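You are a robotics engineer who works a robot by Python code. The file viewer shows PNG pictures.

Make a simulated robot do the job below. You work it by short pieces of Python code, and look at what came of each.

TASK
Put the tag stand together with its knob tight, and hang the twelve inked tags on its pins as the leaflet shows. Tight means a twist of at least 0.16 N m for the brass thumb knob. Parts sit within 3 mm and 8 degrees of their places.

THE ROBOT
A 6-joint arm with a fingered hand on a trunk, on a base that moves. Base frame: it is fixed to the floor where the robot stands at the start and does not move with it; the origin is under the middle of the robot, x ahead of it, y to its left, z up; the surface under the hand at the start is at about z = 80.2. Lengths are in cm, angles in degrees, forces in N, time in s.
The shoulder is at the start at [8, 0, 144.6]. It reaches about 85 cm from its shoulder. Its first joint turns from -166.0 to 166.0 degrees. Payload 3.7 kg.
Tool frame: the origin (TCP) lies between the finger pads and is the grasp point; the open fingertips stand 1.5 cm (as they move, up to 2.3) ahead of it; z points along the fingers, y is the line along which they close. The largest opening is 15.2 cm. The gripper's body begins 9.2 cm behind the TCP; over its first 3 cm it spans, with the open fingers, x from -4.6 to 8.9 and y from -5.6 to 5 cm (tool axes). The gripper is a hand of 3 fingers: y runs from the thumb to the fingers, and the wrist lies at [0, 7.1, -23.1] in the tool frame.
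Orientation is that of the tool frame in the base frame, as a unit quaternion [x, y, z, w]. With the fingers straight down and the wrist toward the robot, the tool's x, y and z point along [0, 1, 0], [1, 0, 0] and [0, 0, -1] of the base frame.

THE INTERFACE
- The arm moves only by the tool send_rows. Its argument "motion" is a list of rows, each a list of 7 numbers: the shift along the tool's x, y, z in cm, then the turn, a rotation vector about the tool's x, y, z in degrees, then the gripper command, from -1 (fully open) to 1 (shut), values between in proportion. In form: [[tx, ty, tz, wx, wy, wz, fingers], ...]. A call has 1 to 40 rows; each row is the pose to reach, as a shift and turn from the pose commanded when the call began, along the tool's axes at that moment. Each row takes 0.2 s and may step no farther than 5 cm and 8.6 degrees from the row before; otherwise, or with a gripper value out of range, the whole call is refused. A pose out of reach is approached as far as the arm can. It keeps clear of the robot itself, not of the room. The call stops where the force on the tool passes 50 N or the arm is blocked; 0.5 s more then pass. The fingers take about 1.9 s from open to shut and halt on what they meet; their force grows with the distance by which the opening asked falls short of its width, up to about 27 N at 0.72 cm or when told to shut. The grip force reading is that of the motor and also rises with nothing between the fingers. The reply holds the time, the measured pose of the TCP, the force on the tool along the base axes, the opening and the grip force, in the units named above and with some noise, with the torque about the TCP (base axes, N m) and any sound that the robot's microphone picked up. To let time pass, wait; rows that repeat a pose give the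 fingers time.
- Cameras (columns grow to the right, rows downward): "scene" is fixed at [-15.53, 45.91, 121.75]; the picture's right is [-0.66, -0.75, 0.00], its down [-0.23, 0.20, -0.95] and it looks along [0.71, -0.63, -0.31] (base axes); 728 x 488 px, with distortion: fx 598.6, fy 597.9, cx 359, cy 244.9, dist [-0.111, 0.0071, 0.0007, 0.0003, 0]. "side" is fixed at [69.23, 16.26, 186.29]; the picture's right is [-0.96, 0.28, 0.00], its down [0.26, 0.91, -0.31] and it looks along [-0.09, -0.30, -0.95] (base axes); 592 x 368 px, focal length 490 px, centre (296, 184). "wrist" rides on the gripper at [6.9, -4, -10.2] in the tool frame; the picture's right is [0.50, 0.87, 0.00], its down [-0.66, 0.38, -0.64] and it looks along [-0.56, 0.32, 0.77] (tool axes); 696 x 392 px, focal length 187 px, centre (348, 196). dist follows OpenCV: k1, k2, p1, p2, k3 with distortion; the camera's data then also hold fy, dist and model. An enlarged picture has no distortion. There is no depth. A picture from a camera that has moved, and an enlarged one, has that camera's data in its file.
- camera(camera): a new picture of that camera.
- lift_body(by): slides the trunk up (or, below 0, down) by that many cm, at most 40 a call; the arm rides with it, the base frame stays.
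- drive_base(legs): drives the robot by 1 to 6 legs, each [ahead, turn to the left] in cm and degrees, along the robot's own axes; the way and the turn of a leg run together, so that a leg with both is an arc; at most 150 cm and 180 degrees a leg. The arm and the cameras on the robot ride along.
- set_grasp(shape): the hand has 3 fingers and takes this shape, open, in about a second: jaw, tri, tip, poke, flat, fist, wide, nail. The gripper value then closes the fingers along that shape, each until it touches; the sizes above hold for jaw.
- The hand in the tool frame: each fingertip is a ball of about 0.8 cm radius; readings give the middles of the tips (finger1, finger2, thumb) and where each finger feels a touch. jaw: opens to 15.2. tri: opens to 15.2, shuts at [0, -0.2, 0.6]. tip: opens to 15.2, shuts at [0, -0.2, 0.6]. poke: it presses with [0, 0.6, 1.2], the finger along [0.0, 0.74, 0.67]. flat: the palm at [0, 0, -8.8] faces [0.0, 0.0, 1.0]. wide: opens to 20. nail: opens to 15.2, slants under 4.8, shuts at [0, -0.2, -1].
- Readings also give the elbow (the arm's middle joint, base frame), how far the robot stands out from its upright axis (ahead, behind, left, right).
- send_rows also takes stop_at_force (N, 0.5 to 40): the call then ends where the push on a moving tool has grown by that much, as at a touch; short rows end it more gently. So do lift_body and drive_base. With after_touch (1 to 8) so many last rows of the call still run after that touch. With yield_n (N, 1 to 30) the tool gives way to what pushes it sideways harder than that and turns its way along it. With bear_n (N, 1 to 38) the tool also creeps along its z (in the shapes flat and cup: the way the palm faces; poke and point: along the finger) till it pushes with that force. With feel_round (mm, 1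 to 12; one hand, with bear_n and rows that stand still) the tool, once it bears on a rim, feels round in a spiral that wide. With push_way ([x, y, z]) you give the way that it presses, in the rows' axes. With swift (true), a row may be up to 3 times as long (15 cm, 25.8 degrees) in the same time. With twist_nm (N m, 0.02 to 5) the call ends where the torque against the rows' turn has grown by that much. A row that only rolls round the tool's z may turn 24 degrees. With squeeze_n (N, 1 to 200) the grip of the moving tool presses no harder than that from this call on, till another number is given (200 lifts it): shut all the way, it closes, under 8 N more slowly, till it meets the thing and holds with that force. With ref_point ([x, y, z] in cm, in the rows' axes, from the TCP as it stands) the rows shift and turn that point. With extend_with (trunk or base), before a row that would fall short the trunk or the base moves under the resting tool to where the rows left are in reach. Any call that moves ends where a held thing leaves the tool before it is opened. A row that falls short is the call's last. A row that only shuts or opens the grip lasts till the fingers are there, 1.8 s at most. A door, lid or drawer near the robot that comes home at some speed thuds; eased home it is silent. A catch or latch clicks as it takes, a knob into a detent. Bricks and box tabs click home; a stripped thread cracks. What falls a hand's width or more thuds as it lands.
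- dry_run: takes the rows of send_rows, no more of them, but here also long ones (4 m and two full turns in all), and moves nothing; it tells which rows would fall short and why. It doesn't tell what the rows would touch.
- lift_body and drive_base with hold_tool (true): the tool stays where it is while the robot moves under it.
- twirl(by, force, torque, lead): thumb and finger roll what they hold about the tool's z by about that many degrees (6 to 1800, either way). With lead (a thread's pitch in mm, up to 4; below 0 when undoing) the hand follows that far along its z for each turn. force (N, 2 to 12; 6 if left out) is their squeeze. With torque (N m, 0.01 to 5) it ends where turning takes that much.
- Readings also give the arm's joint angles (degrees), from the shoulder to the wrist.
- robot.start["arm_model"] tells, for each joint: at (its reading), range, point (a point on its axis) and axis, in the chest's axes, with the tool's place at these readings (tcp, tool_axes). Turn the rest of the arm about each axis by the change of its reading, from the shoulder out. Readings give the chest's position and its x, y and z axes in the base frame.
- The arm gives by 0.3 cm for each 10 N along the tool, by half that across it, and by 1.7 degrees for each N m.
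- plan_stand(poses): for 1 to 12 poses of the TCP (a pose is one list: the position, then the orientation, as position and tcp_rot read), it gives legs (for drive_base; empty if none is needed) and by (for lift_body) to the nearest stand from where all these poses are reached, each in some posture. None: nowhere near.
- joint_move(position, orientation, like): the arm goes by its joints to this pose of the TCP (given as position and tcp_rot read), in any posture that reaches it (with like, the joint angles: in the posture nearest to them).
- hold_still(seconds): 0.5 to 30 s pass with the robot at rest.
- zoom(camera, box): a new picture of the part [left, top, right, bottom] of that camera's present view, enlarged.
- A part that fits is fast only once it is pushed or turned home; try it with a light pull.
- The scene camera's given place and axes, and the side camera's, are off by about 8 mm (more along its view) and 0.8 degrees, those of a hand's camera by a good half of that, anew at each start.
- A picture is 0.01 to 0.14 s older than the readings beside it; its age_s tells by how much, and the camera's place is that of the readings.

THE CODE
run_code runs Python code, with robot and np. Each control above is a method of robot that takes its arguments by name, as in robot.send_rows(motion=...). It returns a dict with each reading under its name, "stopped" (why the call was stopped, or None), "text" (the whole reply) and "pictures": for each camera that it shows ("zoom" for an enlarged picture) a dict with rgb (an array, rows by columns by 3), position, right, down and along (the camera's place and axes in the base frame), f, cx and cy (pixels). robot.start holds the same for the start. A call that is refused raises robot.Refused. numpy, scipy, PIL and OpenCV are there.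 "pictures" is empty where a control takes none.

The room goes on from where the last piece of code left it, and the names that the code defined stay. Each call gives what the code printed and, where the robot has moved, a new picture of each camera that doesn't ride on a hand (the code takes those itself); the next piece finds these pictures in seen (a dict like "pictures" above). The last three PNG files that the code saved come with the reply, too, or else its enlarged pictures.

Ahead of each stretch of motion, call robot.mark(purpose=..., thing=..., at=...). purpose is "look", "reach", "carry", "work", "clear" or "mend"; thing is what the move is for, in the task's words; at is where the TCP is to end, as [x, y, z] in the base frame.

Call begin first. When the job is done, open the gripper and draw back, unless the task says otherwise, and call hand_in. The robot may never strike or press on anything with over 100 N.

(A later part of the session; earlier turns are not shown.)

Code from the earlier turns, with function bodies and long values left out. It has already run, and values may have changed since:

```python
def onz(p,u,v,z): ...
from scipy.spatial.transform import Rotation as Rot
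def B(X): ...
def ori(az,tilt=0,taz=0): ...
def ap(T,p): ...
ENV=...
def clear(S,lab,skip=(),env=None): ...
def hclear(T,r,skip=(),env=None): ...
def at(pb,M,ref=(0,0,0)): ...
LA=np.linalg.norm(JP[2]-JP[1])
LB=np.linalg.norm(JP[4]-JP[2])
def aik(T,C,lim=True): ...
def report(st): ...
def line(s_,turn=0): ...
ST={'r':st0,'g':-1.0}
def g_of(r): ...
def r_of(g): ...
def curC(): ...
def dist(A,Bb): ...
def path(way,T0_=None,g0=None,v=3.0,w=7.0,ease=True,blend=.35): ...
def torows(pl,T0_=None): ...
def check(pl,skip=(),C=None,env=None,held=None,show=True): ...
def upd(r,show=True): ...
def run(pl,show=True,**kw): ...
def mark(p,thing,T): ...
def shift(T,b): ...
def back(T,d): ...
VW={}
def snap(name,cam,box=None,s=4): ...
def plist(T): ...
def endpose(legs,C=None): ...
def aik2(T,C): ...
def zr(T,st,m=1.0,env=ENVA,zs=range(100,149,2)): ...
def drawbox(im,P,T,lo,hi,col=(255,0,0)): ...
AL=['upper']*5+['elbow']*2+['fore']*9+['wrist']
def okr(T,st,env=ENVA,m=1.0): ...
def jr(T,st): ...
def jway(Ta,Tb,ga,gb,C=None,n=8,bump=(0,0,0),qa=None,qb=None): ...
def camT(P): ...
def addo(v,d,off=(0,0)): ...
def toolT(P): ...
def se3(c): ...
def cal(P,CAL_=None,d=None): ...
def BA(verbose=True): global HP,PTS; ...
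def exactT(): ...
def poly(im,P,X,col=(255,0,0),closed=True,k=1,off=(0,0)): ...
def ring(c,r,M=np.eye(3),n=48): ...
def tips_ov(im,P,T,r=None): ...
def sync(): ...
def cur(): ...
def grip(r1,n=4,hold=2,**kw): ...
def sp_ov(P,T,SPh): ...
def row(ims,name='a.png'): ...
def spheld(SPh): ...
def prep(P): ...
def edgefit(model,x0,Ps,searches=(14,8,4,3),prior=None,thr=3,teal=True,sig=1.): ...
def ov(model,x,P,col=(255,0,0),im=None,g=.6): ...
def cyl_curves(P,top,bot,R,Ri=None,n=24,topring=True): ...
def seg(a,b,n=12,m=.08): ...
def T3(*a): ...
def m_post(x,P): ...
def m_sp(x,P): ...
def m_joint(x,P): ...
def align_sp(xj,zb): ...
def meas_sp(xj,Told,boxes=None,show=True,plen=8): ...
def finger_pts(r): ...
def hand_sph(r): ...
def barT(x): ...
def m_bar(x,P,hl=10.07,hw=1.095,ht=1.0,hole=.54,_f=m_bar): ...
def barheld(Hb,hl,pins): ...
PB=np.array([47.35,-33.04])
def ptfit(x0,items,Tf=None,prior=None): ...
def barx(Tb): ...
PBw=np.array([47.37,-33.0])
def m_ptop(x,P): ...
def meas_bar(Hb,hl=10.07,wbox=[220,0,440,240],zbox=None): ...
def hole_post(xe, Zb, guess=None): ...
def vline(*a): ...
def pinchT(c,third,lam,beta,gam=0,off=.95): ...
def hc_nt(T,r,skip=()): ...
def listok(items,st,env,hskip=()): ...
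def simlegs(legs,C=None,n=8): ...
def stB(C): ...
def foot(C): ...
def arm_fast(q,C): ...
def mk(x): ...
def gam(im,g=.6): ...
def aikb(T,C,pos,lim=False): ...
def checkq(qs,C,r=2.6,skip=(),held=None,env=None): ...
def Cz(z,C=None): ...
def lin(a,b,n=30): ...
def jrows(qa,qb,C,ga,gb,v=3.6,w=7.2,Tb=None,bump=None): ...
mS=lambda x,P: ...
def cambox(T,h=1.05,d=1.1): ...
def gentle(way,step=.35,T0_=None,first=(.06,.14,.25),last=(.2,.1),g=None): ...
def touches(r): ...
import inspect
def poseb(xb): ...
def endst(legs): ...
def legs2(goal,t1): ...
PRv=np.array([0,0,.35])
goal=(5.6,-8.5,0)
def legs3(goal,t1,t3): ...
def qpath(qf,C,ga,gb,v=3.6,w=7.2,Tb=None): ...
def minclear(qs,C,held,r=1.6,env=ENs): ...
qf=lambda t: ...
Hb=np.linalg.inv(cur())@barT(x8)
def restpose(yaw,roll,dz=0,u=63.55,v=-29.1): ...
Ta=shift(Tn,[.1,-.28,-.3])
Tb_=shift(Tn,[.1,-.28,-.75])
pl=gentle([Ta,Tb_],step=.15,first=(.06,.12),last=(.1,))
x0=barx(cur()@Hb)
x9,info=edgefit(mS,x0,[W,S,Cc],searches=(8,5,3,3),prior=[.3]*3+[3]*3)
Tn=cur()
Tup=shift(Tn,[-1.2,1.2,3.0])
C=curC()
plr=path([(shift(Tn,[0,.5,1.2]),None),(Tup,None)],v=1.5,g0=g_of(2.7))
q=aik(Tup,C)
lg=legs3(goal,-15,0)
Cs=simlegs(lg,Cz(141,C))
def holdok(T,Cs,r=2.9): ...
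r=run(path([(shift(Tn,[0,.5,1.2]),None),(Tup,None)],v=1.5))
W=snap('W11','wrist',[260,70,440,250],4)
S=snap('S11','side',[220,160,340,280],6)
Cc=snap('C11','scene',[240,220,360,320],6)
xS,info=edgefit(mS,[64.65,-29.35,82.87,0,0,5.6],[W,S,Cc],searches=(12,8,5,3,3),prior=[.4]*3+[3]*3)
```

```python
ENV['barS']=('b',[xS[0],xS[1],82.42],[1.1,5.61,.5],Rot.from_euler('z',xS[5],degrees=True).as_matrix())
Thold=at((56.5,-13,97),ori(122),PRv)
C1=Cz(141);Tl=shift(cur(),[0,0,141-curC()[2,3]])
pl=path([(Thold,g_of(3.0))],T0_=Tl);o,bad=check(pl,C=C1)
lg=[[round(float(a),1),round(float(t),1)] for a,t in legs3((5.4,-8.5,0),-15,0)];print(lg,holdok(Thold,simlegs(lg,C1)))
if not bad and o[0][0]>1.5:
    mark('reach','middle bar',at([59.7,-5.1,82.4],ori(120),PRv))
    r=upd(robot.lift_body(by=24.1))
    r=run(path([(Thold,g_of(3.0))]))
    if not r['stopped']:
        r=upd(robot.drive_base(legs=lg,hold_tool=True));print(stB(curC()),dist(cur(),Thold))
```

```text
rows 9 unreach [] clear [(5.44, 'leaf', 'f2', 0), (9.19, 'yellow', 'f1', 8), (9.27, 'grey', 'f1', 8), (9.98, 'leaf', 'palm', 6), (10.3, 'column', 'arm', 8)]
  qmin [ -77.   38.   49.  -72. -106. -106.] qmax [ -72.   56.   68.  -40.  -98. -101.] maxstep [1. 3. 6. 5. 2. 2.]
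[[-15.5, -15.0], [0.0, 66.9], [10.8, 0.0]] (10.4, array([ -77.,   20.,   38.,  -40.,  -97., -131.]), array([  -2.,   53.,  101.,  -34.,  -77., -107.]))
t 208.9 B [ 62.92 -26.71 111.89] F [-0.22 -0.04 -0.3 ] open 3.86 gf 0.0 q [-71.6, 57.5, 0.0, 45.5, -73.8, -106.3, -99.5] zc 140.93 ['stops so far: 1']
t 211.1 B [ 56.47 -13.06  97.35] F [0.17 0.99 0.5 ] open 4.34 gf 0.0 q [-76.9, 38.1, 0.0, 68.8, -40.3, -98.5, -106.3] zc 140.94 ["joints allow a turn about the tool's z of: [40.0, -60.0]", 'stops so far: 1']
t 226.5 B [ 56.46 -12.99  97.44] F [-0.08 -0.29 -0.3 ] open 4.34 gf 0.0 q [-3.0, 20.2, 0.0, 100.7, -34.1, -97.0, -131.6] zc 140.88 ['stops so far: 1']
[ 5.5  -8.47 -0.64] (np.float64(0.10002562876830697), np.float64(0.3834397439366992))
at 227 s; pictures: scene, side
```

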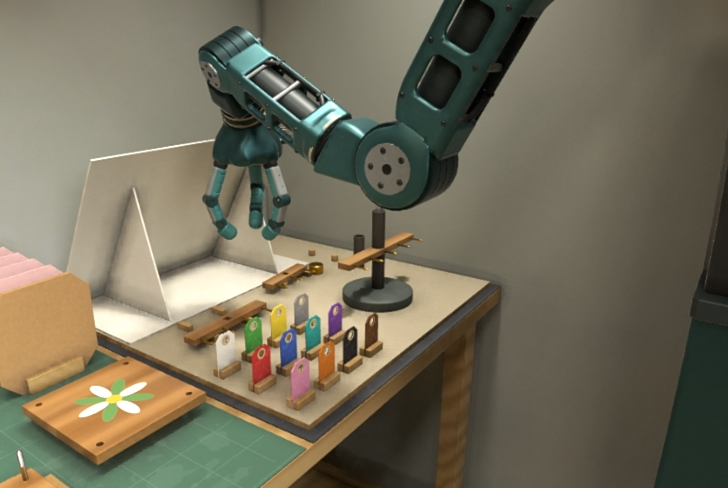

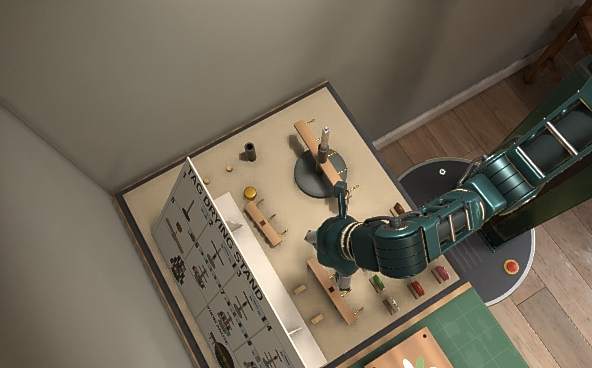

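```python
hlM=7.83;mM=lambda x,P:m_bar(x,P,hlM)
W=snap('W12','wrist',[230,60,470,300],3);S=snap('S12','side',[290,235,380,335],6);Cc=snap('C12','scene',[175,285,285,360],6)
xM,info=edgefit(mM,[59.16,-9.55,82.9,0,0,0],[W,S,Cc],searches=(12,8,5,3,3),prior=[.4]*3+[3]*3);print(xM,info)
xMw,info=edgefit(lambda x,P:mM([x[0],x[1],82.9,0,0,x[2]],P),xM[[0,1,5]],[W],searches=(5,3,3));print('wrist only',xMw,info)
row([ov(mM,xM,W),ov(mM,xM,S)]);row([ov(mM,xM,Cc)],'b.png')
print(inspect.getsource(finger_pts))
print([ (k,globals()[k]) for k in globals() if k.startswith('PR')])
```

```text
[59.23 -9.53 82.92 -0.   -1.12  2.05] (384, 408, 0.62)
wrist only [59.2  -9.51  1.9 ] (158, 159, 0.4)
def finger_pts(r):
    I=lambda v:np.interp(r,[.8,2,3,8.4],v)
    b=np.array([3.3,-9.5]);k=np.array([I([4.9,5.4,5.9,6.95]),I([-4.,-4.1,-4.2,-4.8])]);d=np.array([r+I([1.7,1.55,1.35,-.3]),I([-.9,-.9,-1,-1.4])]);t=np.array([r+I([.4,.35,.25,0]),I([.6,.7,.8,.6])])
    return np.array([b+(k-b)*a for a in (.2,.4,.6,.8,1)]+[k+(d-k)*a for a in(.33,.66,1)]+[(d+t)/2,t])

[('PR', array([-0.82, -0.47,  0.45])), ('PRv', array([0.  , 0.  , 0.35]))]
at 227 s; pictures: a.png, b.png
```

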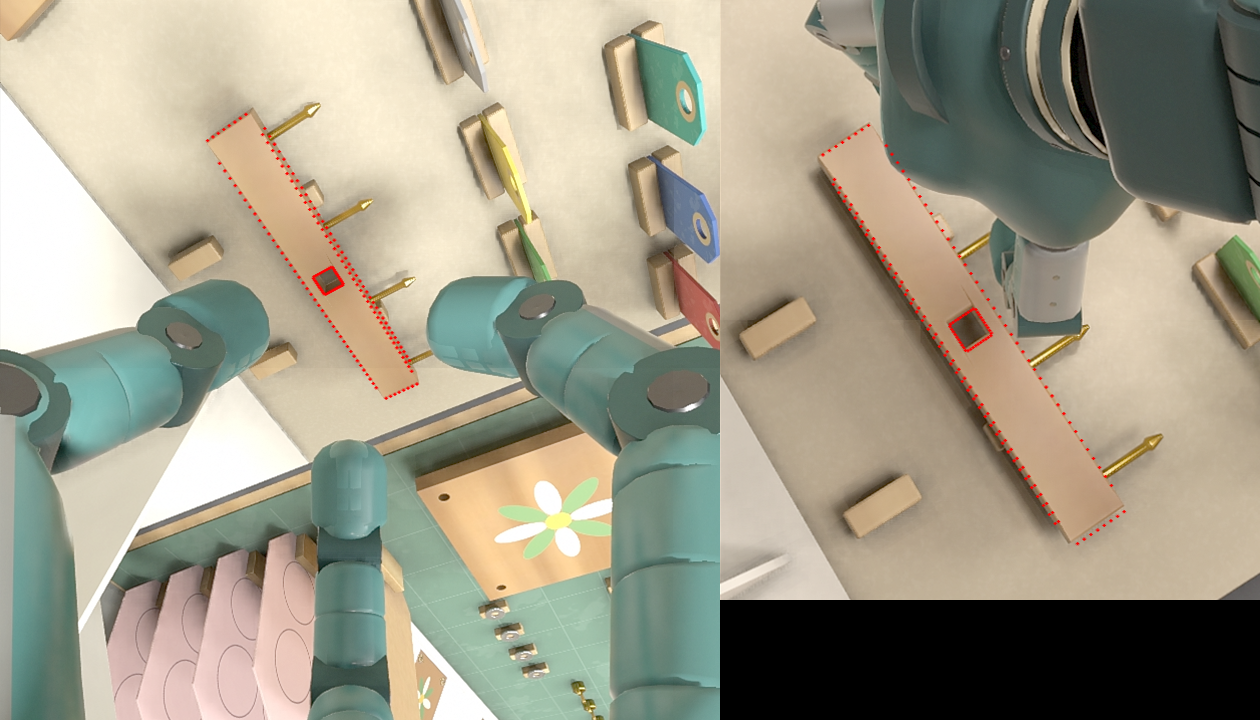

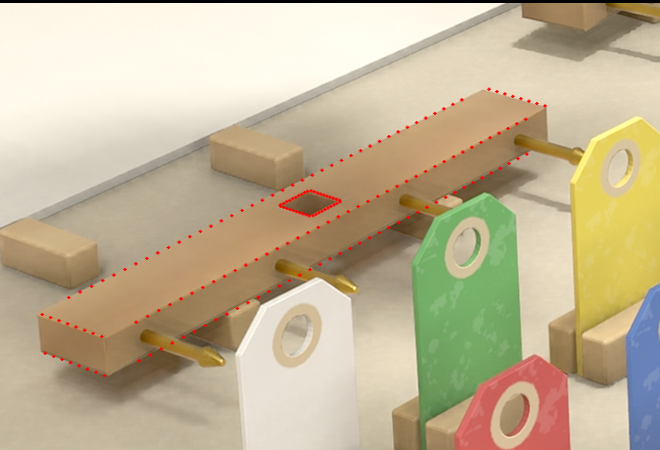

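```python
def bargrasp(x,off,z,o=.58):
    Rm=Rot.from_euler('z',x[5],degrees=True);p=np.r_[x[:2],z]+Rm.apply([o,off,0]);return at(p,ori(120+x[5]))
xM=np.array([59.21,-9.52,82.92,0,0,2.0])
ENV['barM']=('b',[xM[0],xM[1],82.42],[1.1,7.83,.5],Rot.from_euler('z',2,degrees=True).as_matrix())
Tg=bargrasp(xM,4.4,83.0);print(hclear(Tg,3.3)[:4])
pl=path([(shift(Tg,[0,0,6.5]),g_of(3.3)),(shift(Tg,[0,0,2.3]),None)]);o,bad=check(pl)
if not bad and o[0][0]>.1:
    mark('reach','middle bar',Tg);r=run(pl)
W=snap('W13','wrist',[250,40,450,280],3);Cc=snap('C13','scene',[175,265,295,360],6)
x,info=edgefit(mM,xM,[W,Cc],searches=(8,5,3,3),prior=[.3]*3+[2]*3);print(x,info,B(cur()[:3,3]),B(Tg[:3,3]))
row([ov(mM,x,W),ov(mM,x,Cc)])
```

```text
[(0.2, 'barM', 'f29'), (0.41, 'table', 'f19'), (2.34, 'green', 'f14'), (3.24, 'hgreen', 'f17')]
rows 7 unreach [] clear [(0.97, 'barM', 'f2', 6), (2.71, 'table', 'f1', 6), (3.14, 'green', 'f1', 6), (3.67, 'barM', 'th', 4), (5.11, 'white', 'f1', 4)]
  qmin [ -13.   20.   67.  -38.  -96. -129.] qmax [  -4.   24.   98.  -35.  -79. -106.] maxstep [3. 1. 7. 1. 4. 5.]
t 228.4 B [59.41 -4.95 85.32] F [-1.54  0.83 -0.3 ] open 4.95 gf 0.1 q [-13.4, 23.9, 0.0, 67.8, -38.4, -78.9, -106.1] zc 140.91 ["joints allow a turn about the tool's z of: [70.0, -50.0]", 'stops so far: 1']
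[59.3  -9.46 82.9  -0.   -0.77  2.01] (208, 218, 0.47) [59.57 -4.96 85.27] [59.64 -5.1  83.  ]
at 228 s; pictures: scene, side, a.png
```

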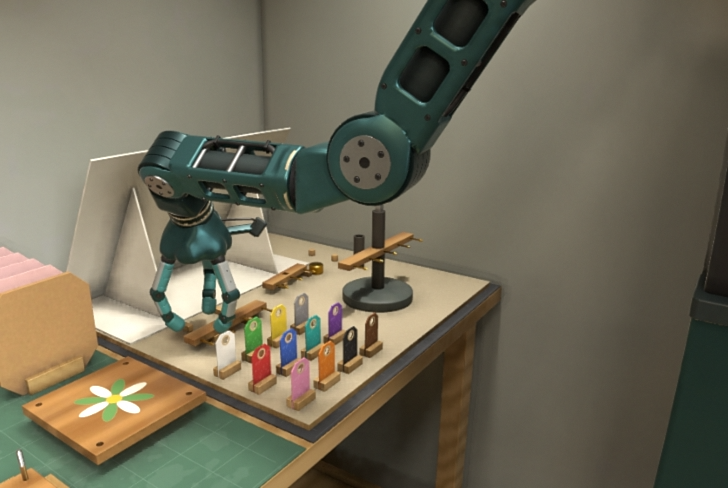

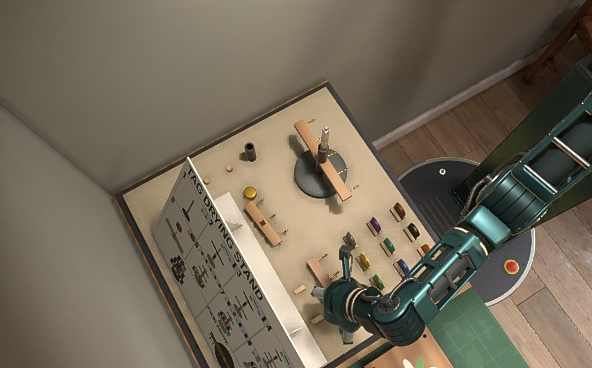

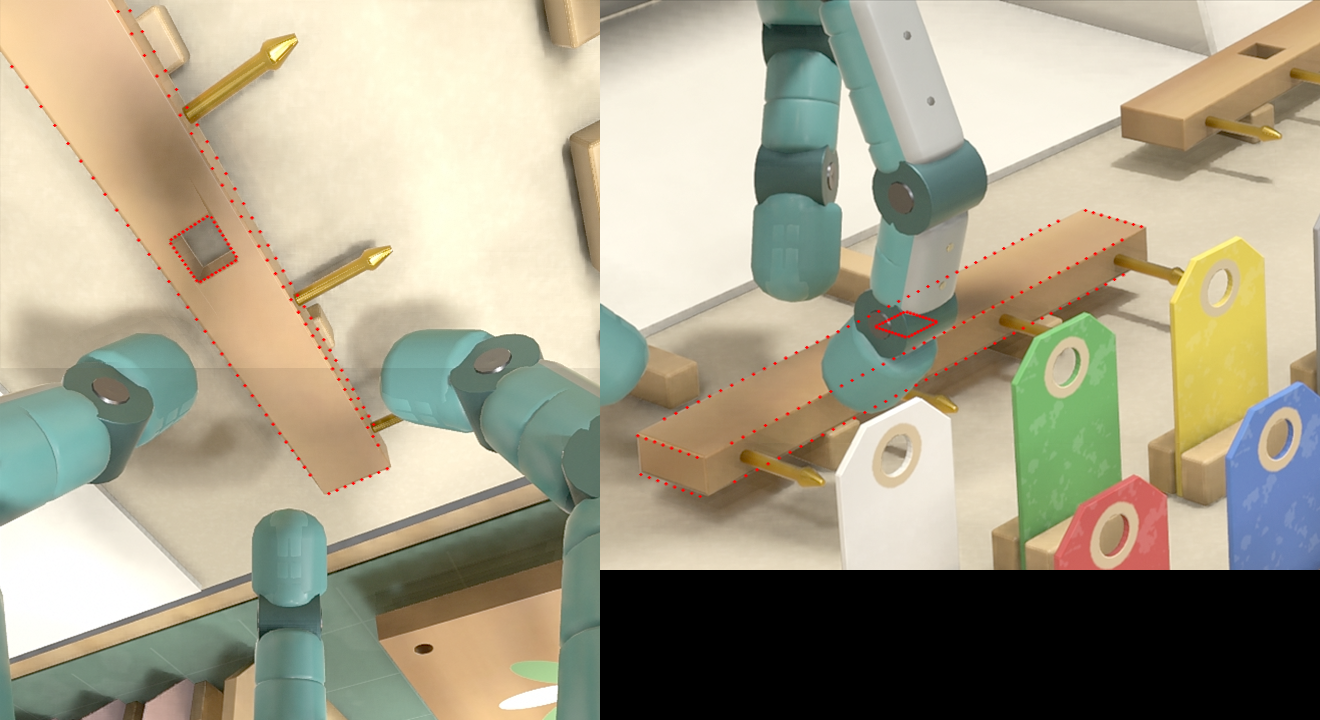

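```python
xM=np.array([59.28,-9.47,82.9,0,0,2.0]);Tg=bargrasp(xM,4.6,83.0,.6)
r=run(gentle([shift(Tg,[0,0,1.2]),Tg],step=.45),stop_at_force=3)
print(B(cur()[:3,3]),B(Tg[:3,3]))
if not r['stopped']:
    r=grip(1.5,n=7,hold=3,squeeze_n=12);touches(r)
W=snap('W14','wrist',[220,0,440,260],3);Cc=snap('C14','scene',[175,265,295,360],6)
x,info=edgefit(mM,xM,[W,Cc],searches=(10,8,5,3,3),prior=[.3]*3+[3]*3);print(x,info)
row([ov(mM,x,W),ov(mM,x,Cc)])
```

```text
t 230.3 B [59.78 -5.03 82.99] F [ 0.3   0.33 -0.2 ] open 4.95 gf 0.0 q [-13.1, 25.5, 0.0, 60.3, -38.8, -74.6, -102.3] zc 140.91 ["joints allow a turn about the tool's z of: [50.0, -50.0]", 'stops so far: 1']
[59.84 -4.96 83.12] [59.72 -4.85 83.  ]
t 233.1 B [59.77 -5.04 83.02] F [ 0.2   0.36 -0.1 ] open 3.28 gf 11.8 q [-13.1, 25.5, 0.0, 60.3, -38.8, -74.6, -102.3] zc 140.91 ['mean force: [-0.09, -0.1, 0.0]', 'touch: [[1.49, 0.89, 0.5], [-0.98, 0.97, 0.22], [0.36, -1.46, 0.32]]', "joints allow a turn about the tool's z of: [50.0, -50.0]", 'stops so far: 1']
  tips [[1.98, 1.17, 0.51], [-1.24, 0.72, 0.2], [-0.01, -1.79, 0.3]] r [2.3  1.43 1.79]
touch world [[58.1, -4.98, 82.64], [60.16, -3.62, 82.92], [60.29, -6.39, 82.81]]
[59.29 -9.49 82.97  0.69 -4.33  1.22] (136, 158, 0.47)
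at 233 s; pictures: scene, side, a.png
```

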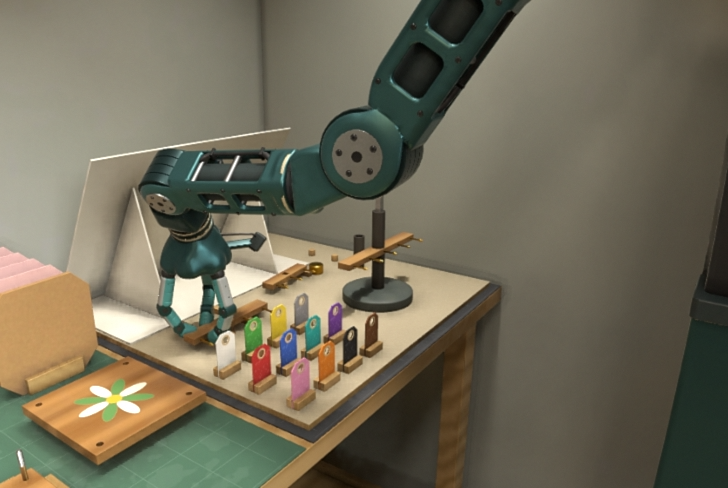

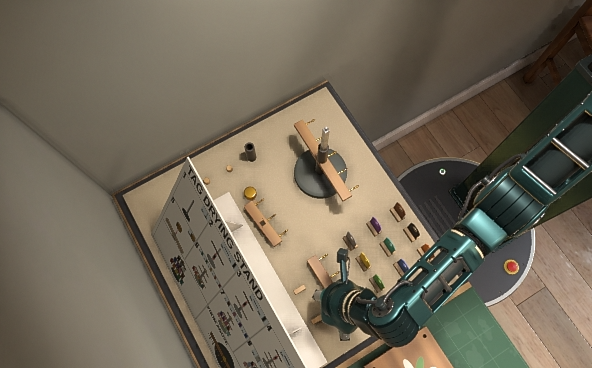

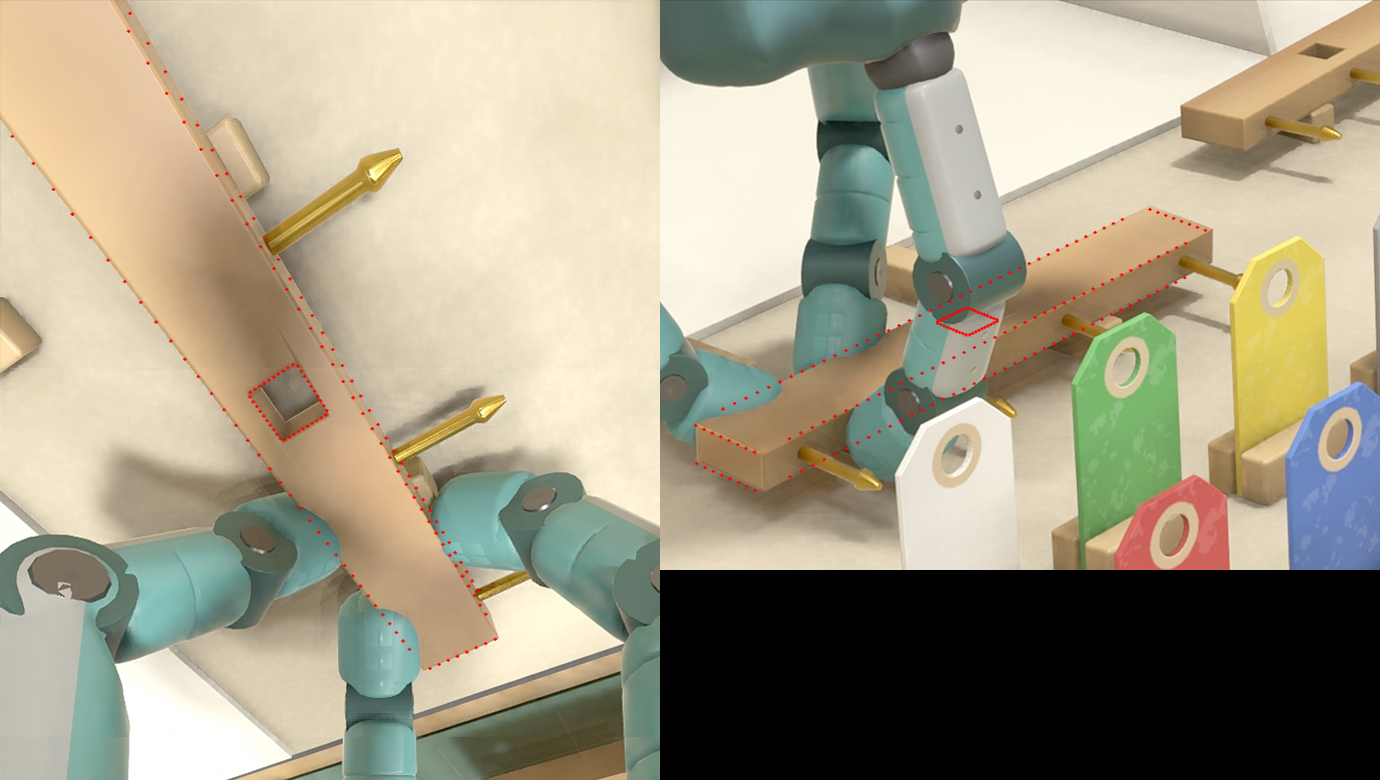

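```python
Tn=cur();Hb0=np.linalg.inv(Tn)@barT(x)
Tover=at([PB[0]+.6,PB[1]+4.6,107.5],ori(120));mark('carry','middle bar',shift(Tover,[0,0,-10.2]))
r=run(gentle([shift(Tn,[0,0,3])],step=.7,first=(.15,.35),last=(.4,)));print(r['fingertips'])
W=snap('W15','wrist',[200,0,440,260],3);Cc=snap('C15','scene',[175,255,295,350],6);S=snap('S15','side',[290,235,380,335],6)
x0=barx(cur()@Hb0);x,info=edgefit(mM,x0,[W,Cc,S],searches=(12,8,5,3,3),prior=[.3]*3+[4]*3);print(x0,x,info)
row([ov(mM,x,W),ov(mM,x,Cc)])
```

```text
t 234.9 B [59.78 -5.   85.95] F [-0.44 -0.09  0.1 ] open 3.26 gf 11.8 q [-13.1, 24.6, 0.0, 68.1, -37.8, -80.0, -106.8] zc 140.91 ['touch: [[1.54, 0.92, 0.58], [-0.97, 0.87, 0.18], [0.37, -1.53, 0.26]]', "joints allow a turn about the tool's z of: [70.0, -50.0]", 'stops so far: 1']
[[1.98, 1.17, 0.51], [-1.24, 0.72, 0.2], [-0.01, -1.79, 0.3]]
[59.32 -9.58 85.9   0.66 -4.26  1.34] [59.31 -9.58 85.84  1.08 -4.13  1.08] (202, 241, 0.47)
at 235 s; pictures: scene, side, a.png
```

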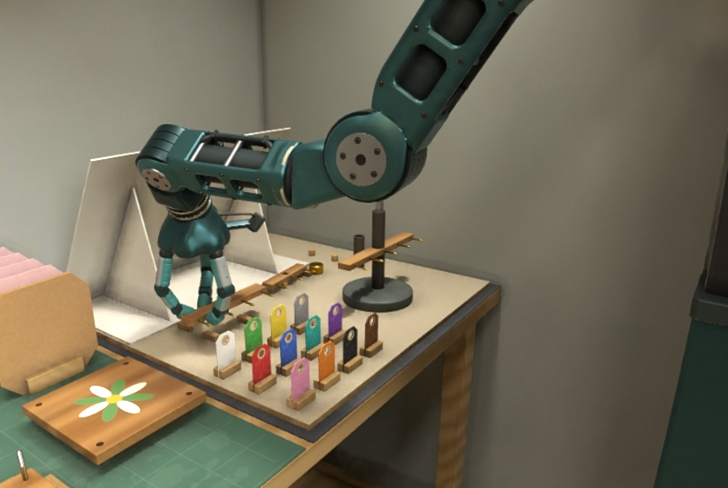

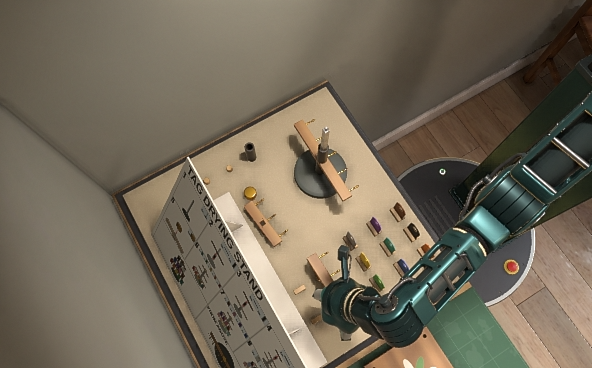

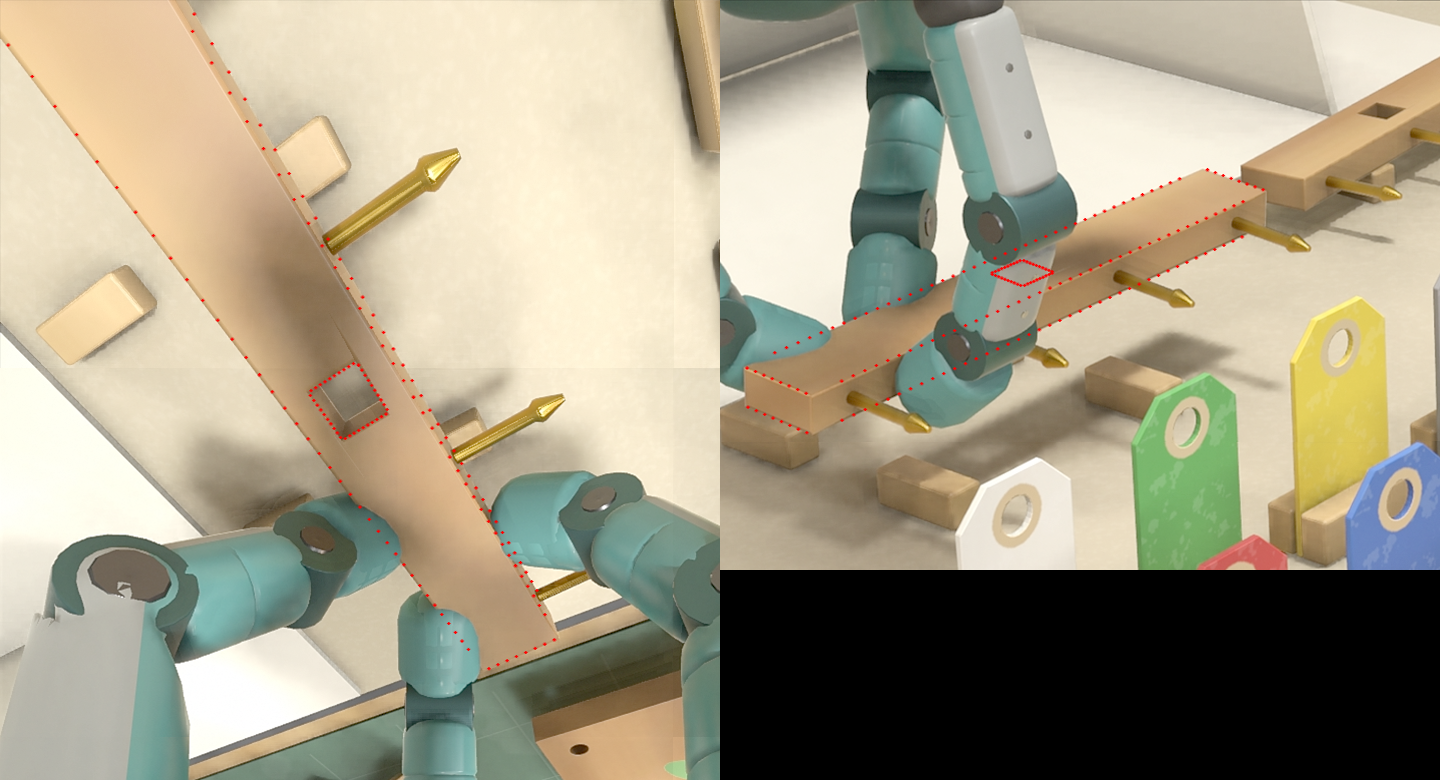

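```python
def m_pins(x,P,pins,rp=.165,tilt=0.,zc=-.5):
    T=barT(x);c=ap(np.linalg.inv(T),P['position']);out=[]
    for y in pins:
        a=np.array([-1.3,y,zc+.2*np.tan(np.radians(tilt))]);b=np.array([-2.75,y,zc+1.65*np.tan(np.radians(tilt))]);n=np.cross(b-a,c-a);n/=np.linalg.norm(n)
        for s in(-1,1):out.append(ap(T,seg(a+s*rp*n,b+s*rp*n,12,0.0)))
    return out
pinsM=[-6.63,-2.21,2.21,6.63];pinsS=[-4.42,0,4.42]
mMp=lambda x,P:mM(x,P)+m_pins(x,P,pinsM)
for Vs in (['W12','C12','S12'],['W13','C13']):
    xx,info=edgefit(mMp,xM,[VW[k] for k in Vs],searches=(5,3,3),prior=[.3]*3+[4]*3);print('on rests',xx,info)
x,info=edgefit(mMp,x,[W,Cc,S],searches=(5,3,3),prior=[.3]*3+[4]*3);print('held',x,info)
row([ov(mMp,x,W),ov(mMp,x,Cc)])
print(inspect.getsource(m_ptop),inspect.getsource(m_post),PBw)
```

```text
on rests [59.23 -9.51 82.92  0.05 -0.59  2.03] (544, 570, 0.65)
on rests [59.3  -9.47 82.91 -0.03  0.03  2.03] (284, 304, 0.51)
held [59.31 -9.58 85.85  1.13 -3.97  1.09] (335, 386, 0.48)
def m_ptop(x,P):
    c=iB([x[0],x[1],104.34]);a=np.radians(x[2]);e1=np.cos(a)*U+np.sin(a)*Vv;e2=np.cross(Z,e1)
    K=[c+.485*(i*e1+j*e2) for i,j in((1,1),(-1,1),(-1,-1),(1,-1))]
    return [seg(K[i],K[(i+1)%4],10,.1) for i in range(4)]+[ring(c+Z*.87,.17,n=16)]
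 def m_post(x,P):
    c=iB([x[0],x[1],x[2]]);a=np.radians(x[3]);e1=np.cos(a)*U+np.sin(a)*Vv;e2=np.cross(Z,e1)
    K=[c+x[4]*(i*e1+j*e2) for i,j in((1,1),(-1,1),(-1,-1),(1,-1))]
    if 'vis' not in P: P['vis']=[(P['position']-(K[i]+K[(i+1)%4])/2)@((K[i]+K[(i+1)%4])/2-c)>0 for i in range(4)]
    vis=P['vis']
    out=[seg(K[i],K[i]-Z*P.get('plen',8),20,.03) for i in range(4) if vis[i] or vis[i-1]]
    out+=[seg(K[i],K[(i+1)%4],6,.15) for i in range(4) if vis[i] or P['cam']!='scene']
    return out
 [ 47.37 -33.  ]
at 235 s; pictures: a.png
```

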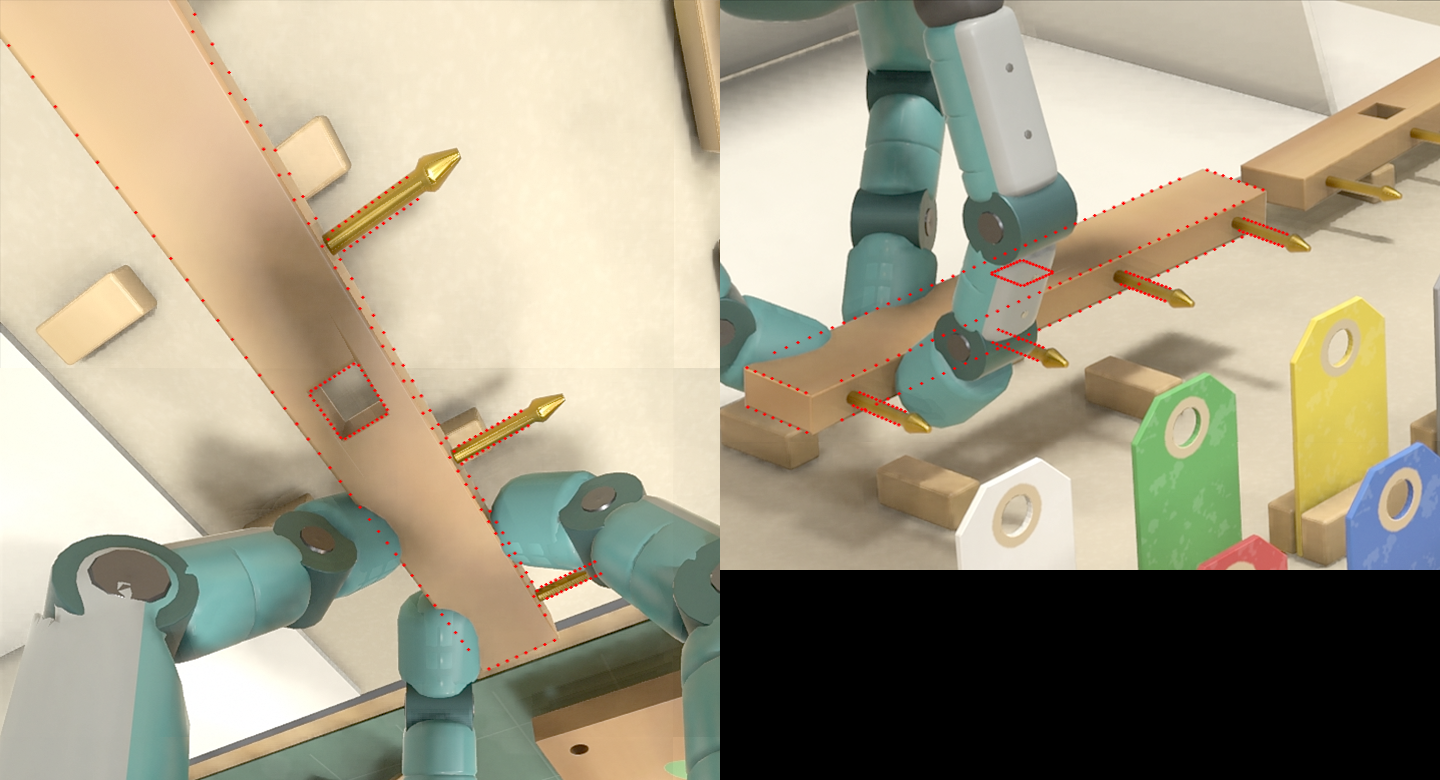

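```python
Hb=np.linalg.inv(cur())@barT(x);HM=barheld(Hb,hlM,pinsM);ENV.pop('barM',None)
T1=poseb([58,-15,98,0,0,0]);T2=poseb([53.5,-26,107.8,0,0,0]);T3=poseb([PBw[0],PBw[1],107.3,0,0,0])
pl=path([(T1,None),(T2,None),(T3,None)],v=2.8);o,bad=check(pl,held=HM)
check([(poseb([PBw[0],PBw[1],z,0,0,0]),g_of(r_)) for z in (105,101,97.25) for r_ in(1.8,3.)],held=None)
if not bad and o[0][0]>.7:
    r=run(pl);print(r['fingertips'])
    x,Zb=meas_bar(Hb,hlM)
```

```text
rows 16 unreach [] clear [(0.83, 'post', 'held', 14), (2.02, 'post', 'th', 15), (4.77, 'table', 'held', 0), (4.78, 'table', 'th', 0), (5.03, 'green', 'f1', 0)]
  qmin [ -12.   24.   71.  -37. -112. -162.] qmax [  22.   29.  120.  -27.  -82. -109.] maxstep [4. 1. 5. 2. 4. 5.]
rows 6 unreach [] clear [(0.71, 'spP', 'th', 5), (1.15, 'post', 'th', 1), (5.38, 'barL', 'f2', 5), (11.7, 'column', 'arm', 4), (13.86, 'post', 'fore', 4)]
  qmin [  22.   14.  110.  -26. -107. -160.] qmax [  22.   22.  119.  -25.  -93. -153.] maxstep [0. 4. 4. 1. 7. 4.]
t 238.7 B [ 47.89 -28.47 107.59] F [0.23 0.46 0.3 ] open 3.19 gf 12.0 q [21.8, 24.6, 0.0, 120.6, -26.8, -111.9, -162.5] zc 140.91 ['touch: [[1.49, 0.86, 0.51], [-1.01, 0.79, 0.19], [0.4, -1.47, 0.33]]', "joints allow a turn about the tool's z of: [10.0, -10.0]", 'stops so far: 1']
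[[1.98, 1.17, 0.51], [-1.17, 0.63, 0.24], [-0.01, -1.79, 0.3]]
pred [ 47.21 -32.92 107.52  -0.08   0.37   0.17] 
fit  [ 47.22 -32.96 107.67  -1.17   0.07   0.4 ] (138, 150, 0.37)
at 239 s; pictures: scene, side, a.png
```

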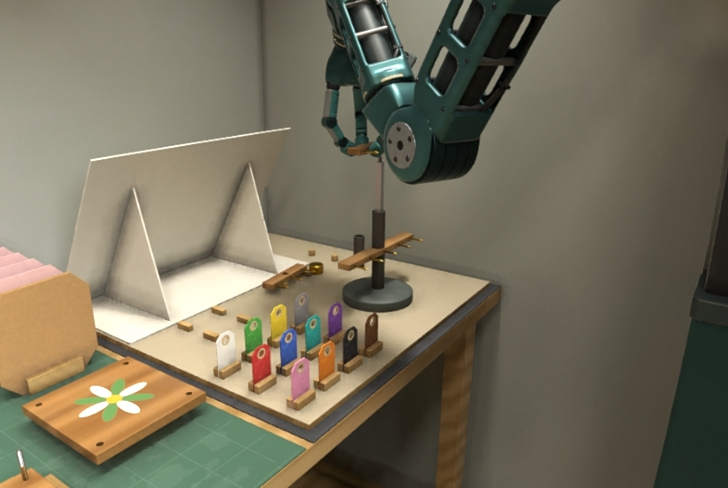

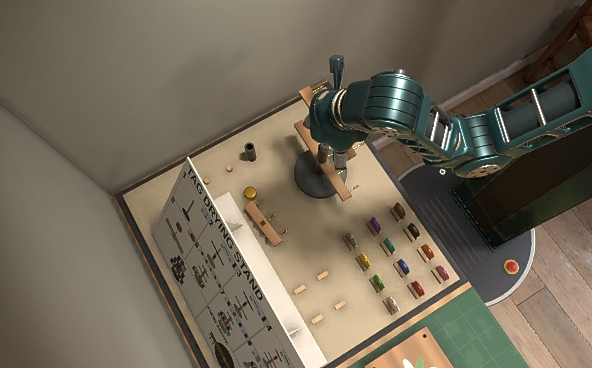

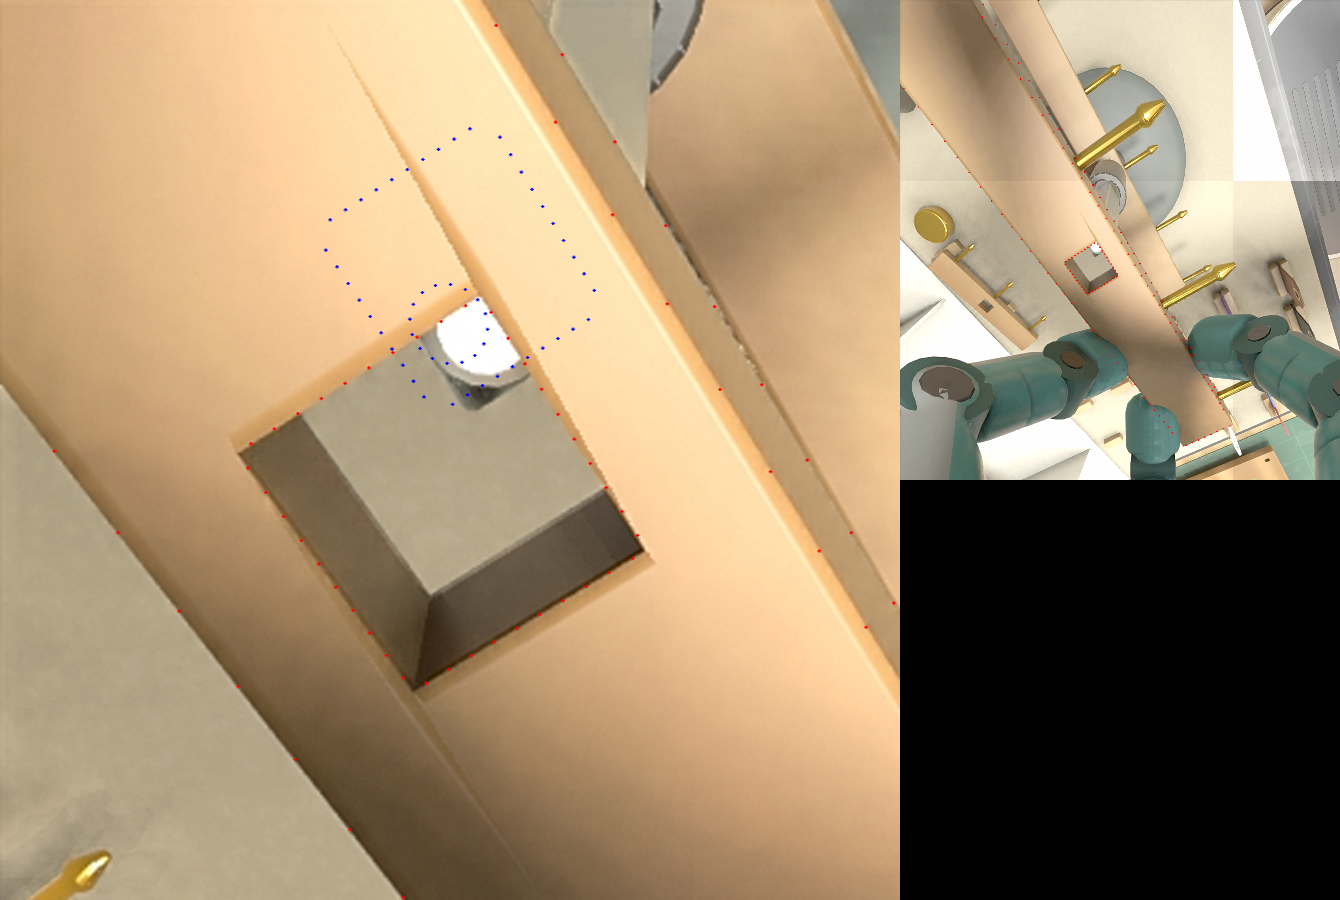

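```python
Tn=cur();Tt=shift(Tn,[.05,.07,105.65-107.6])
r=run(gentle([shift(Tn,[.05,.07,-.6]),Tt],step=.4),stop_at_force=3)
x,Zb=meas_bar(Hb,hlM)
```

```text
t 241.0 B [ 48.08 -28.26 105.62] F [0.45 0.5  0.6 ] open 3.24 gf 12.0 q [21.5, 22.3, 0.0, 118.8, -26.4, -108.3, -160.3] zc 140.91 ['touch: [[1.48, 0.91, 0.48], [-0.99, 0.83, 0.18], [0.33, -1.62, 0.31]]', "joints allow a turn about the tool's z of: [20.0, -10.0]", 'stops so far: 1']
pred [ 47.48 -32.83 105.46  -0.17   0.25   0.22] 
fit  [ 47.49 -32.87 105.52   0.06  -0.39   0.61] (157, 163, 0.49)
at 241 s; pictures: scene, side, a.png
```

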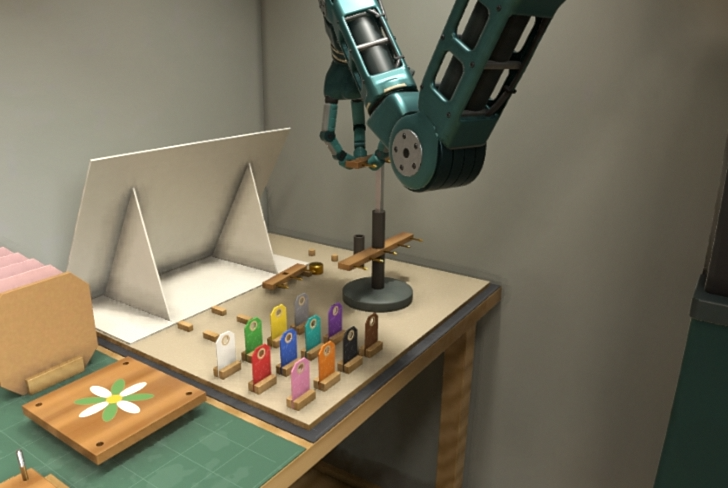

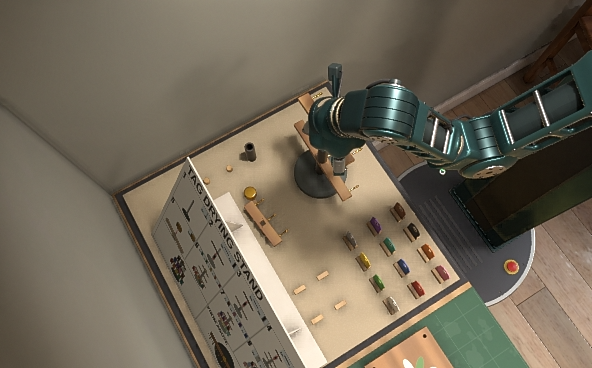

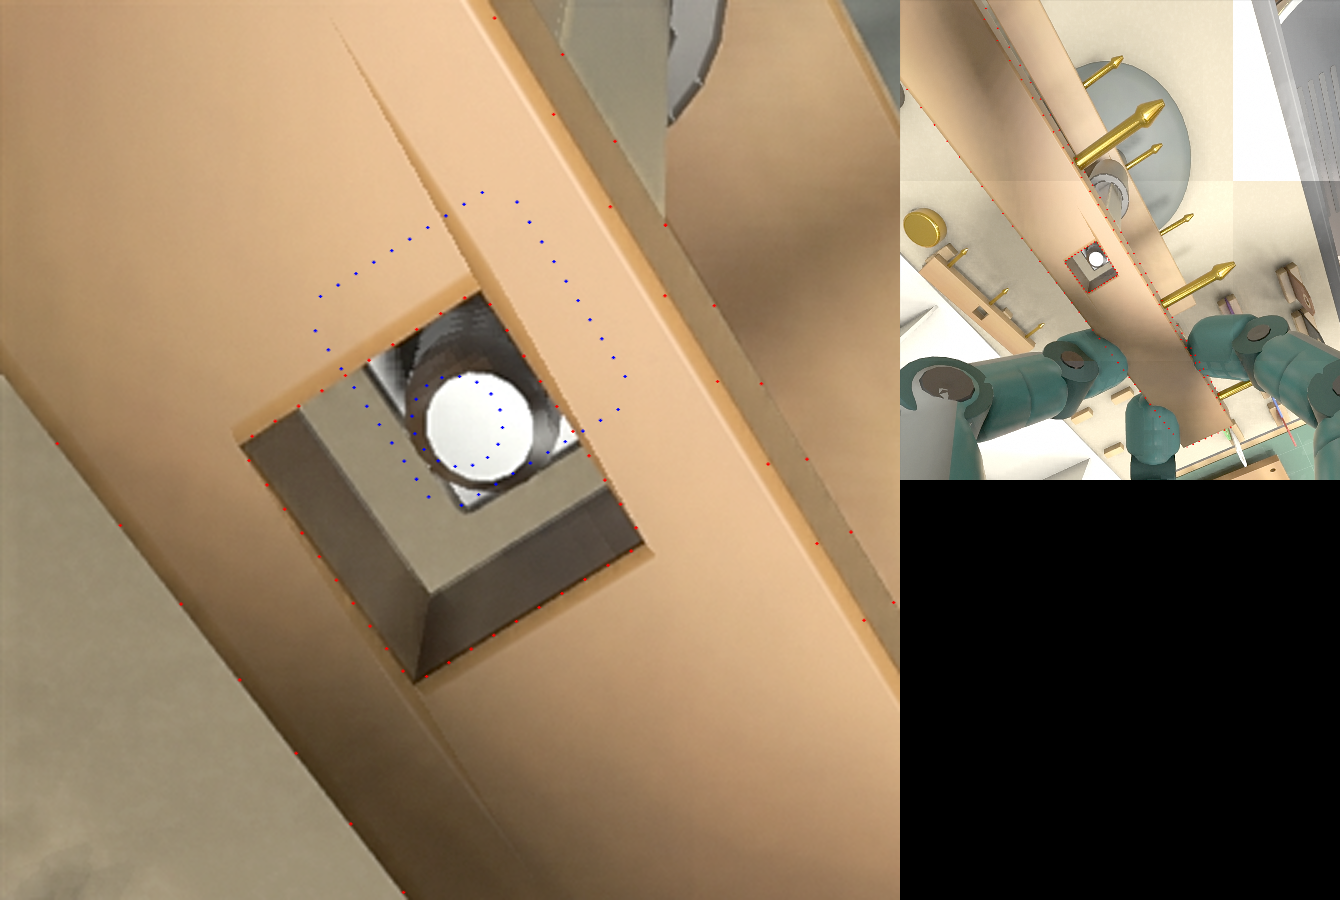

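```python
Zc=cal(Zb)
for dz in (0,.15):
    print('post corner',B(onz(Zc,466,514,104.34+dz))-[.49,.49,0],'stud',B(onz(Zc,480,426,105.21+dz)))
print('hole bottom corner',B(onz(Zc,430,594,x[2]-1))-[.54,.54,0],'top corners',np.mean([B(onz(Zc,*p,x[2])) for p in [(240,445),(482,290),(645,543),(415,683)]],0))
row([gam(VW['Cx']['rgb'],.8),ov(m_ptop,[*PBw,0],VW['Cx'],(0,0,255),ov(mM,x,VW['Cx']))])
```

```text
post corner [ 47.27 -32.96 104.34] stud [ 47.3  -32.94 105.21]
post corner [ 47.23 -33.   104.49] stud [ 47.27 -32.98 105.36]
hole bottom corner [ 47.5  -32.86 104.52] top corners [ 47.49 -32.87 105.52]
at 241 s; pictures: a.png
```

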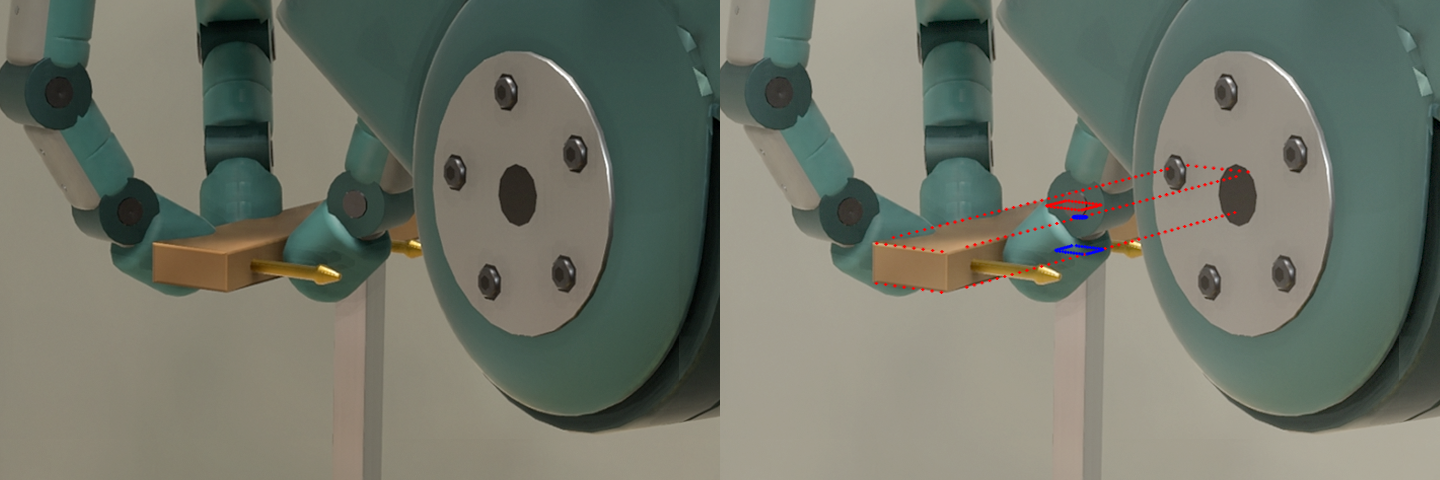

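```python
Tn=cur();r=run([(shift(Tn,[-.09,-.04,0]),ST['g']),(shift(Tn,[-.18,-.08,-.02]),ST['g'])])
x,Zb=meas_bar(Hb,hlM)
```

```text
t 241.9 B [ 47.75 -28.36 105.55] F [ 0.2  -0.78 -0.1 ] open 3.16 gf 12.3 q [21.6, 22.0, 0.0, 119.1, -26.3, -108.3, -160.4] zc 140.91 ['touch: [[1.45, 0.89, 0.54], [-1.05, 0.82, 0.19], [0.38, -1.59, 0.25]]', "joints allow a turn about the tool's z of: [20.0, -10.0]", 'stops so far: 1']
pred [ 47.26 -32.84 105.34  -0.02   0.3    0.3 ] 
fit  [ 47.26 -32.9  105.39   0.29  -0.22   0.49] (140, 150, 0.32)
at 242 s; pictures: scene, side, a.png
```

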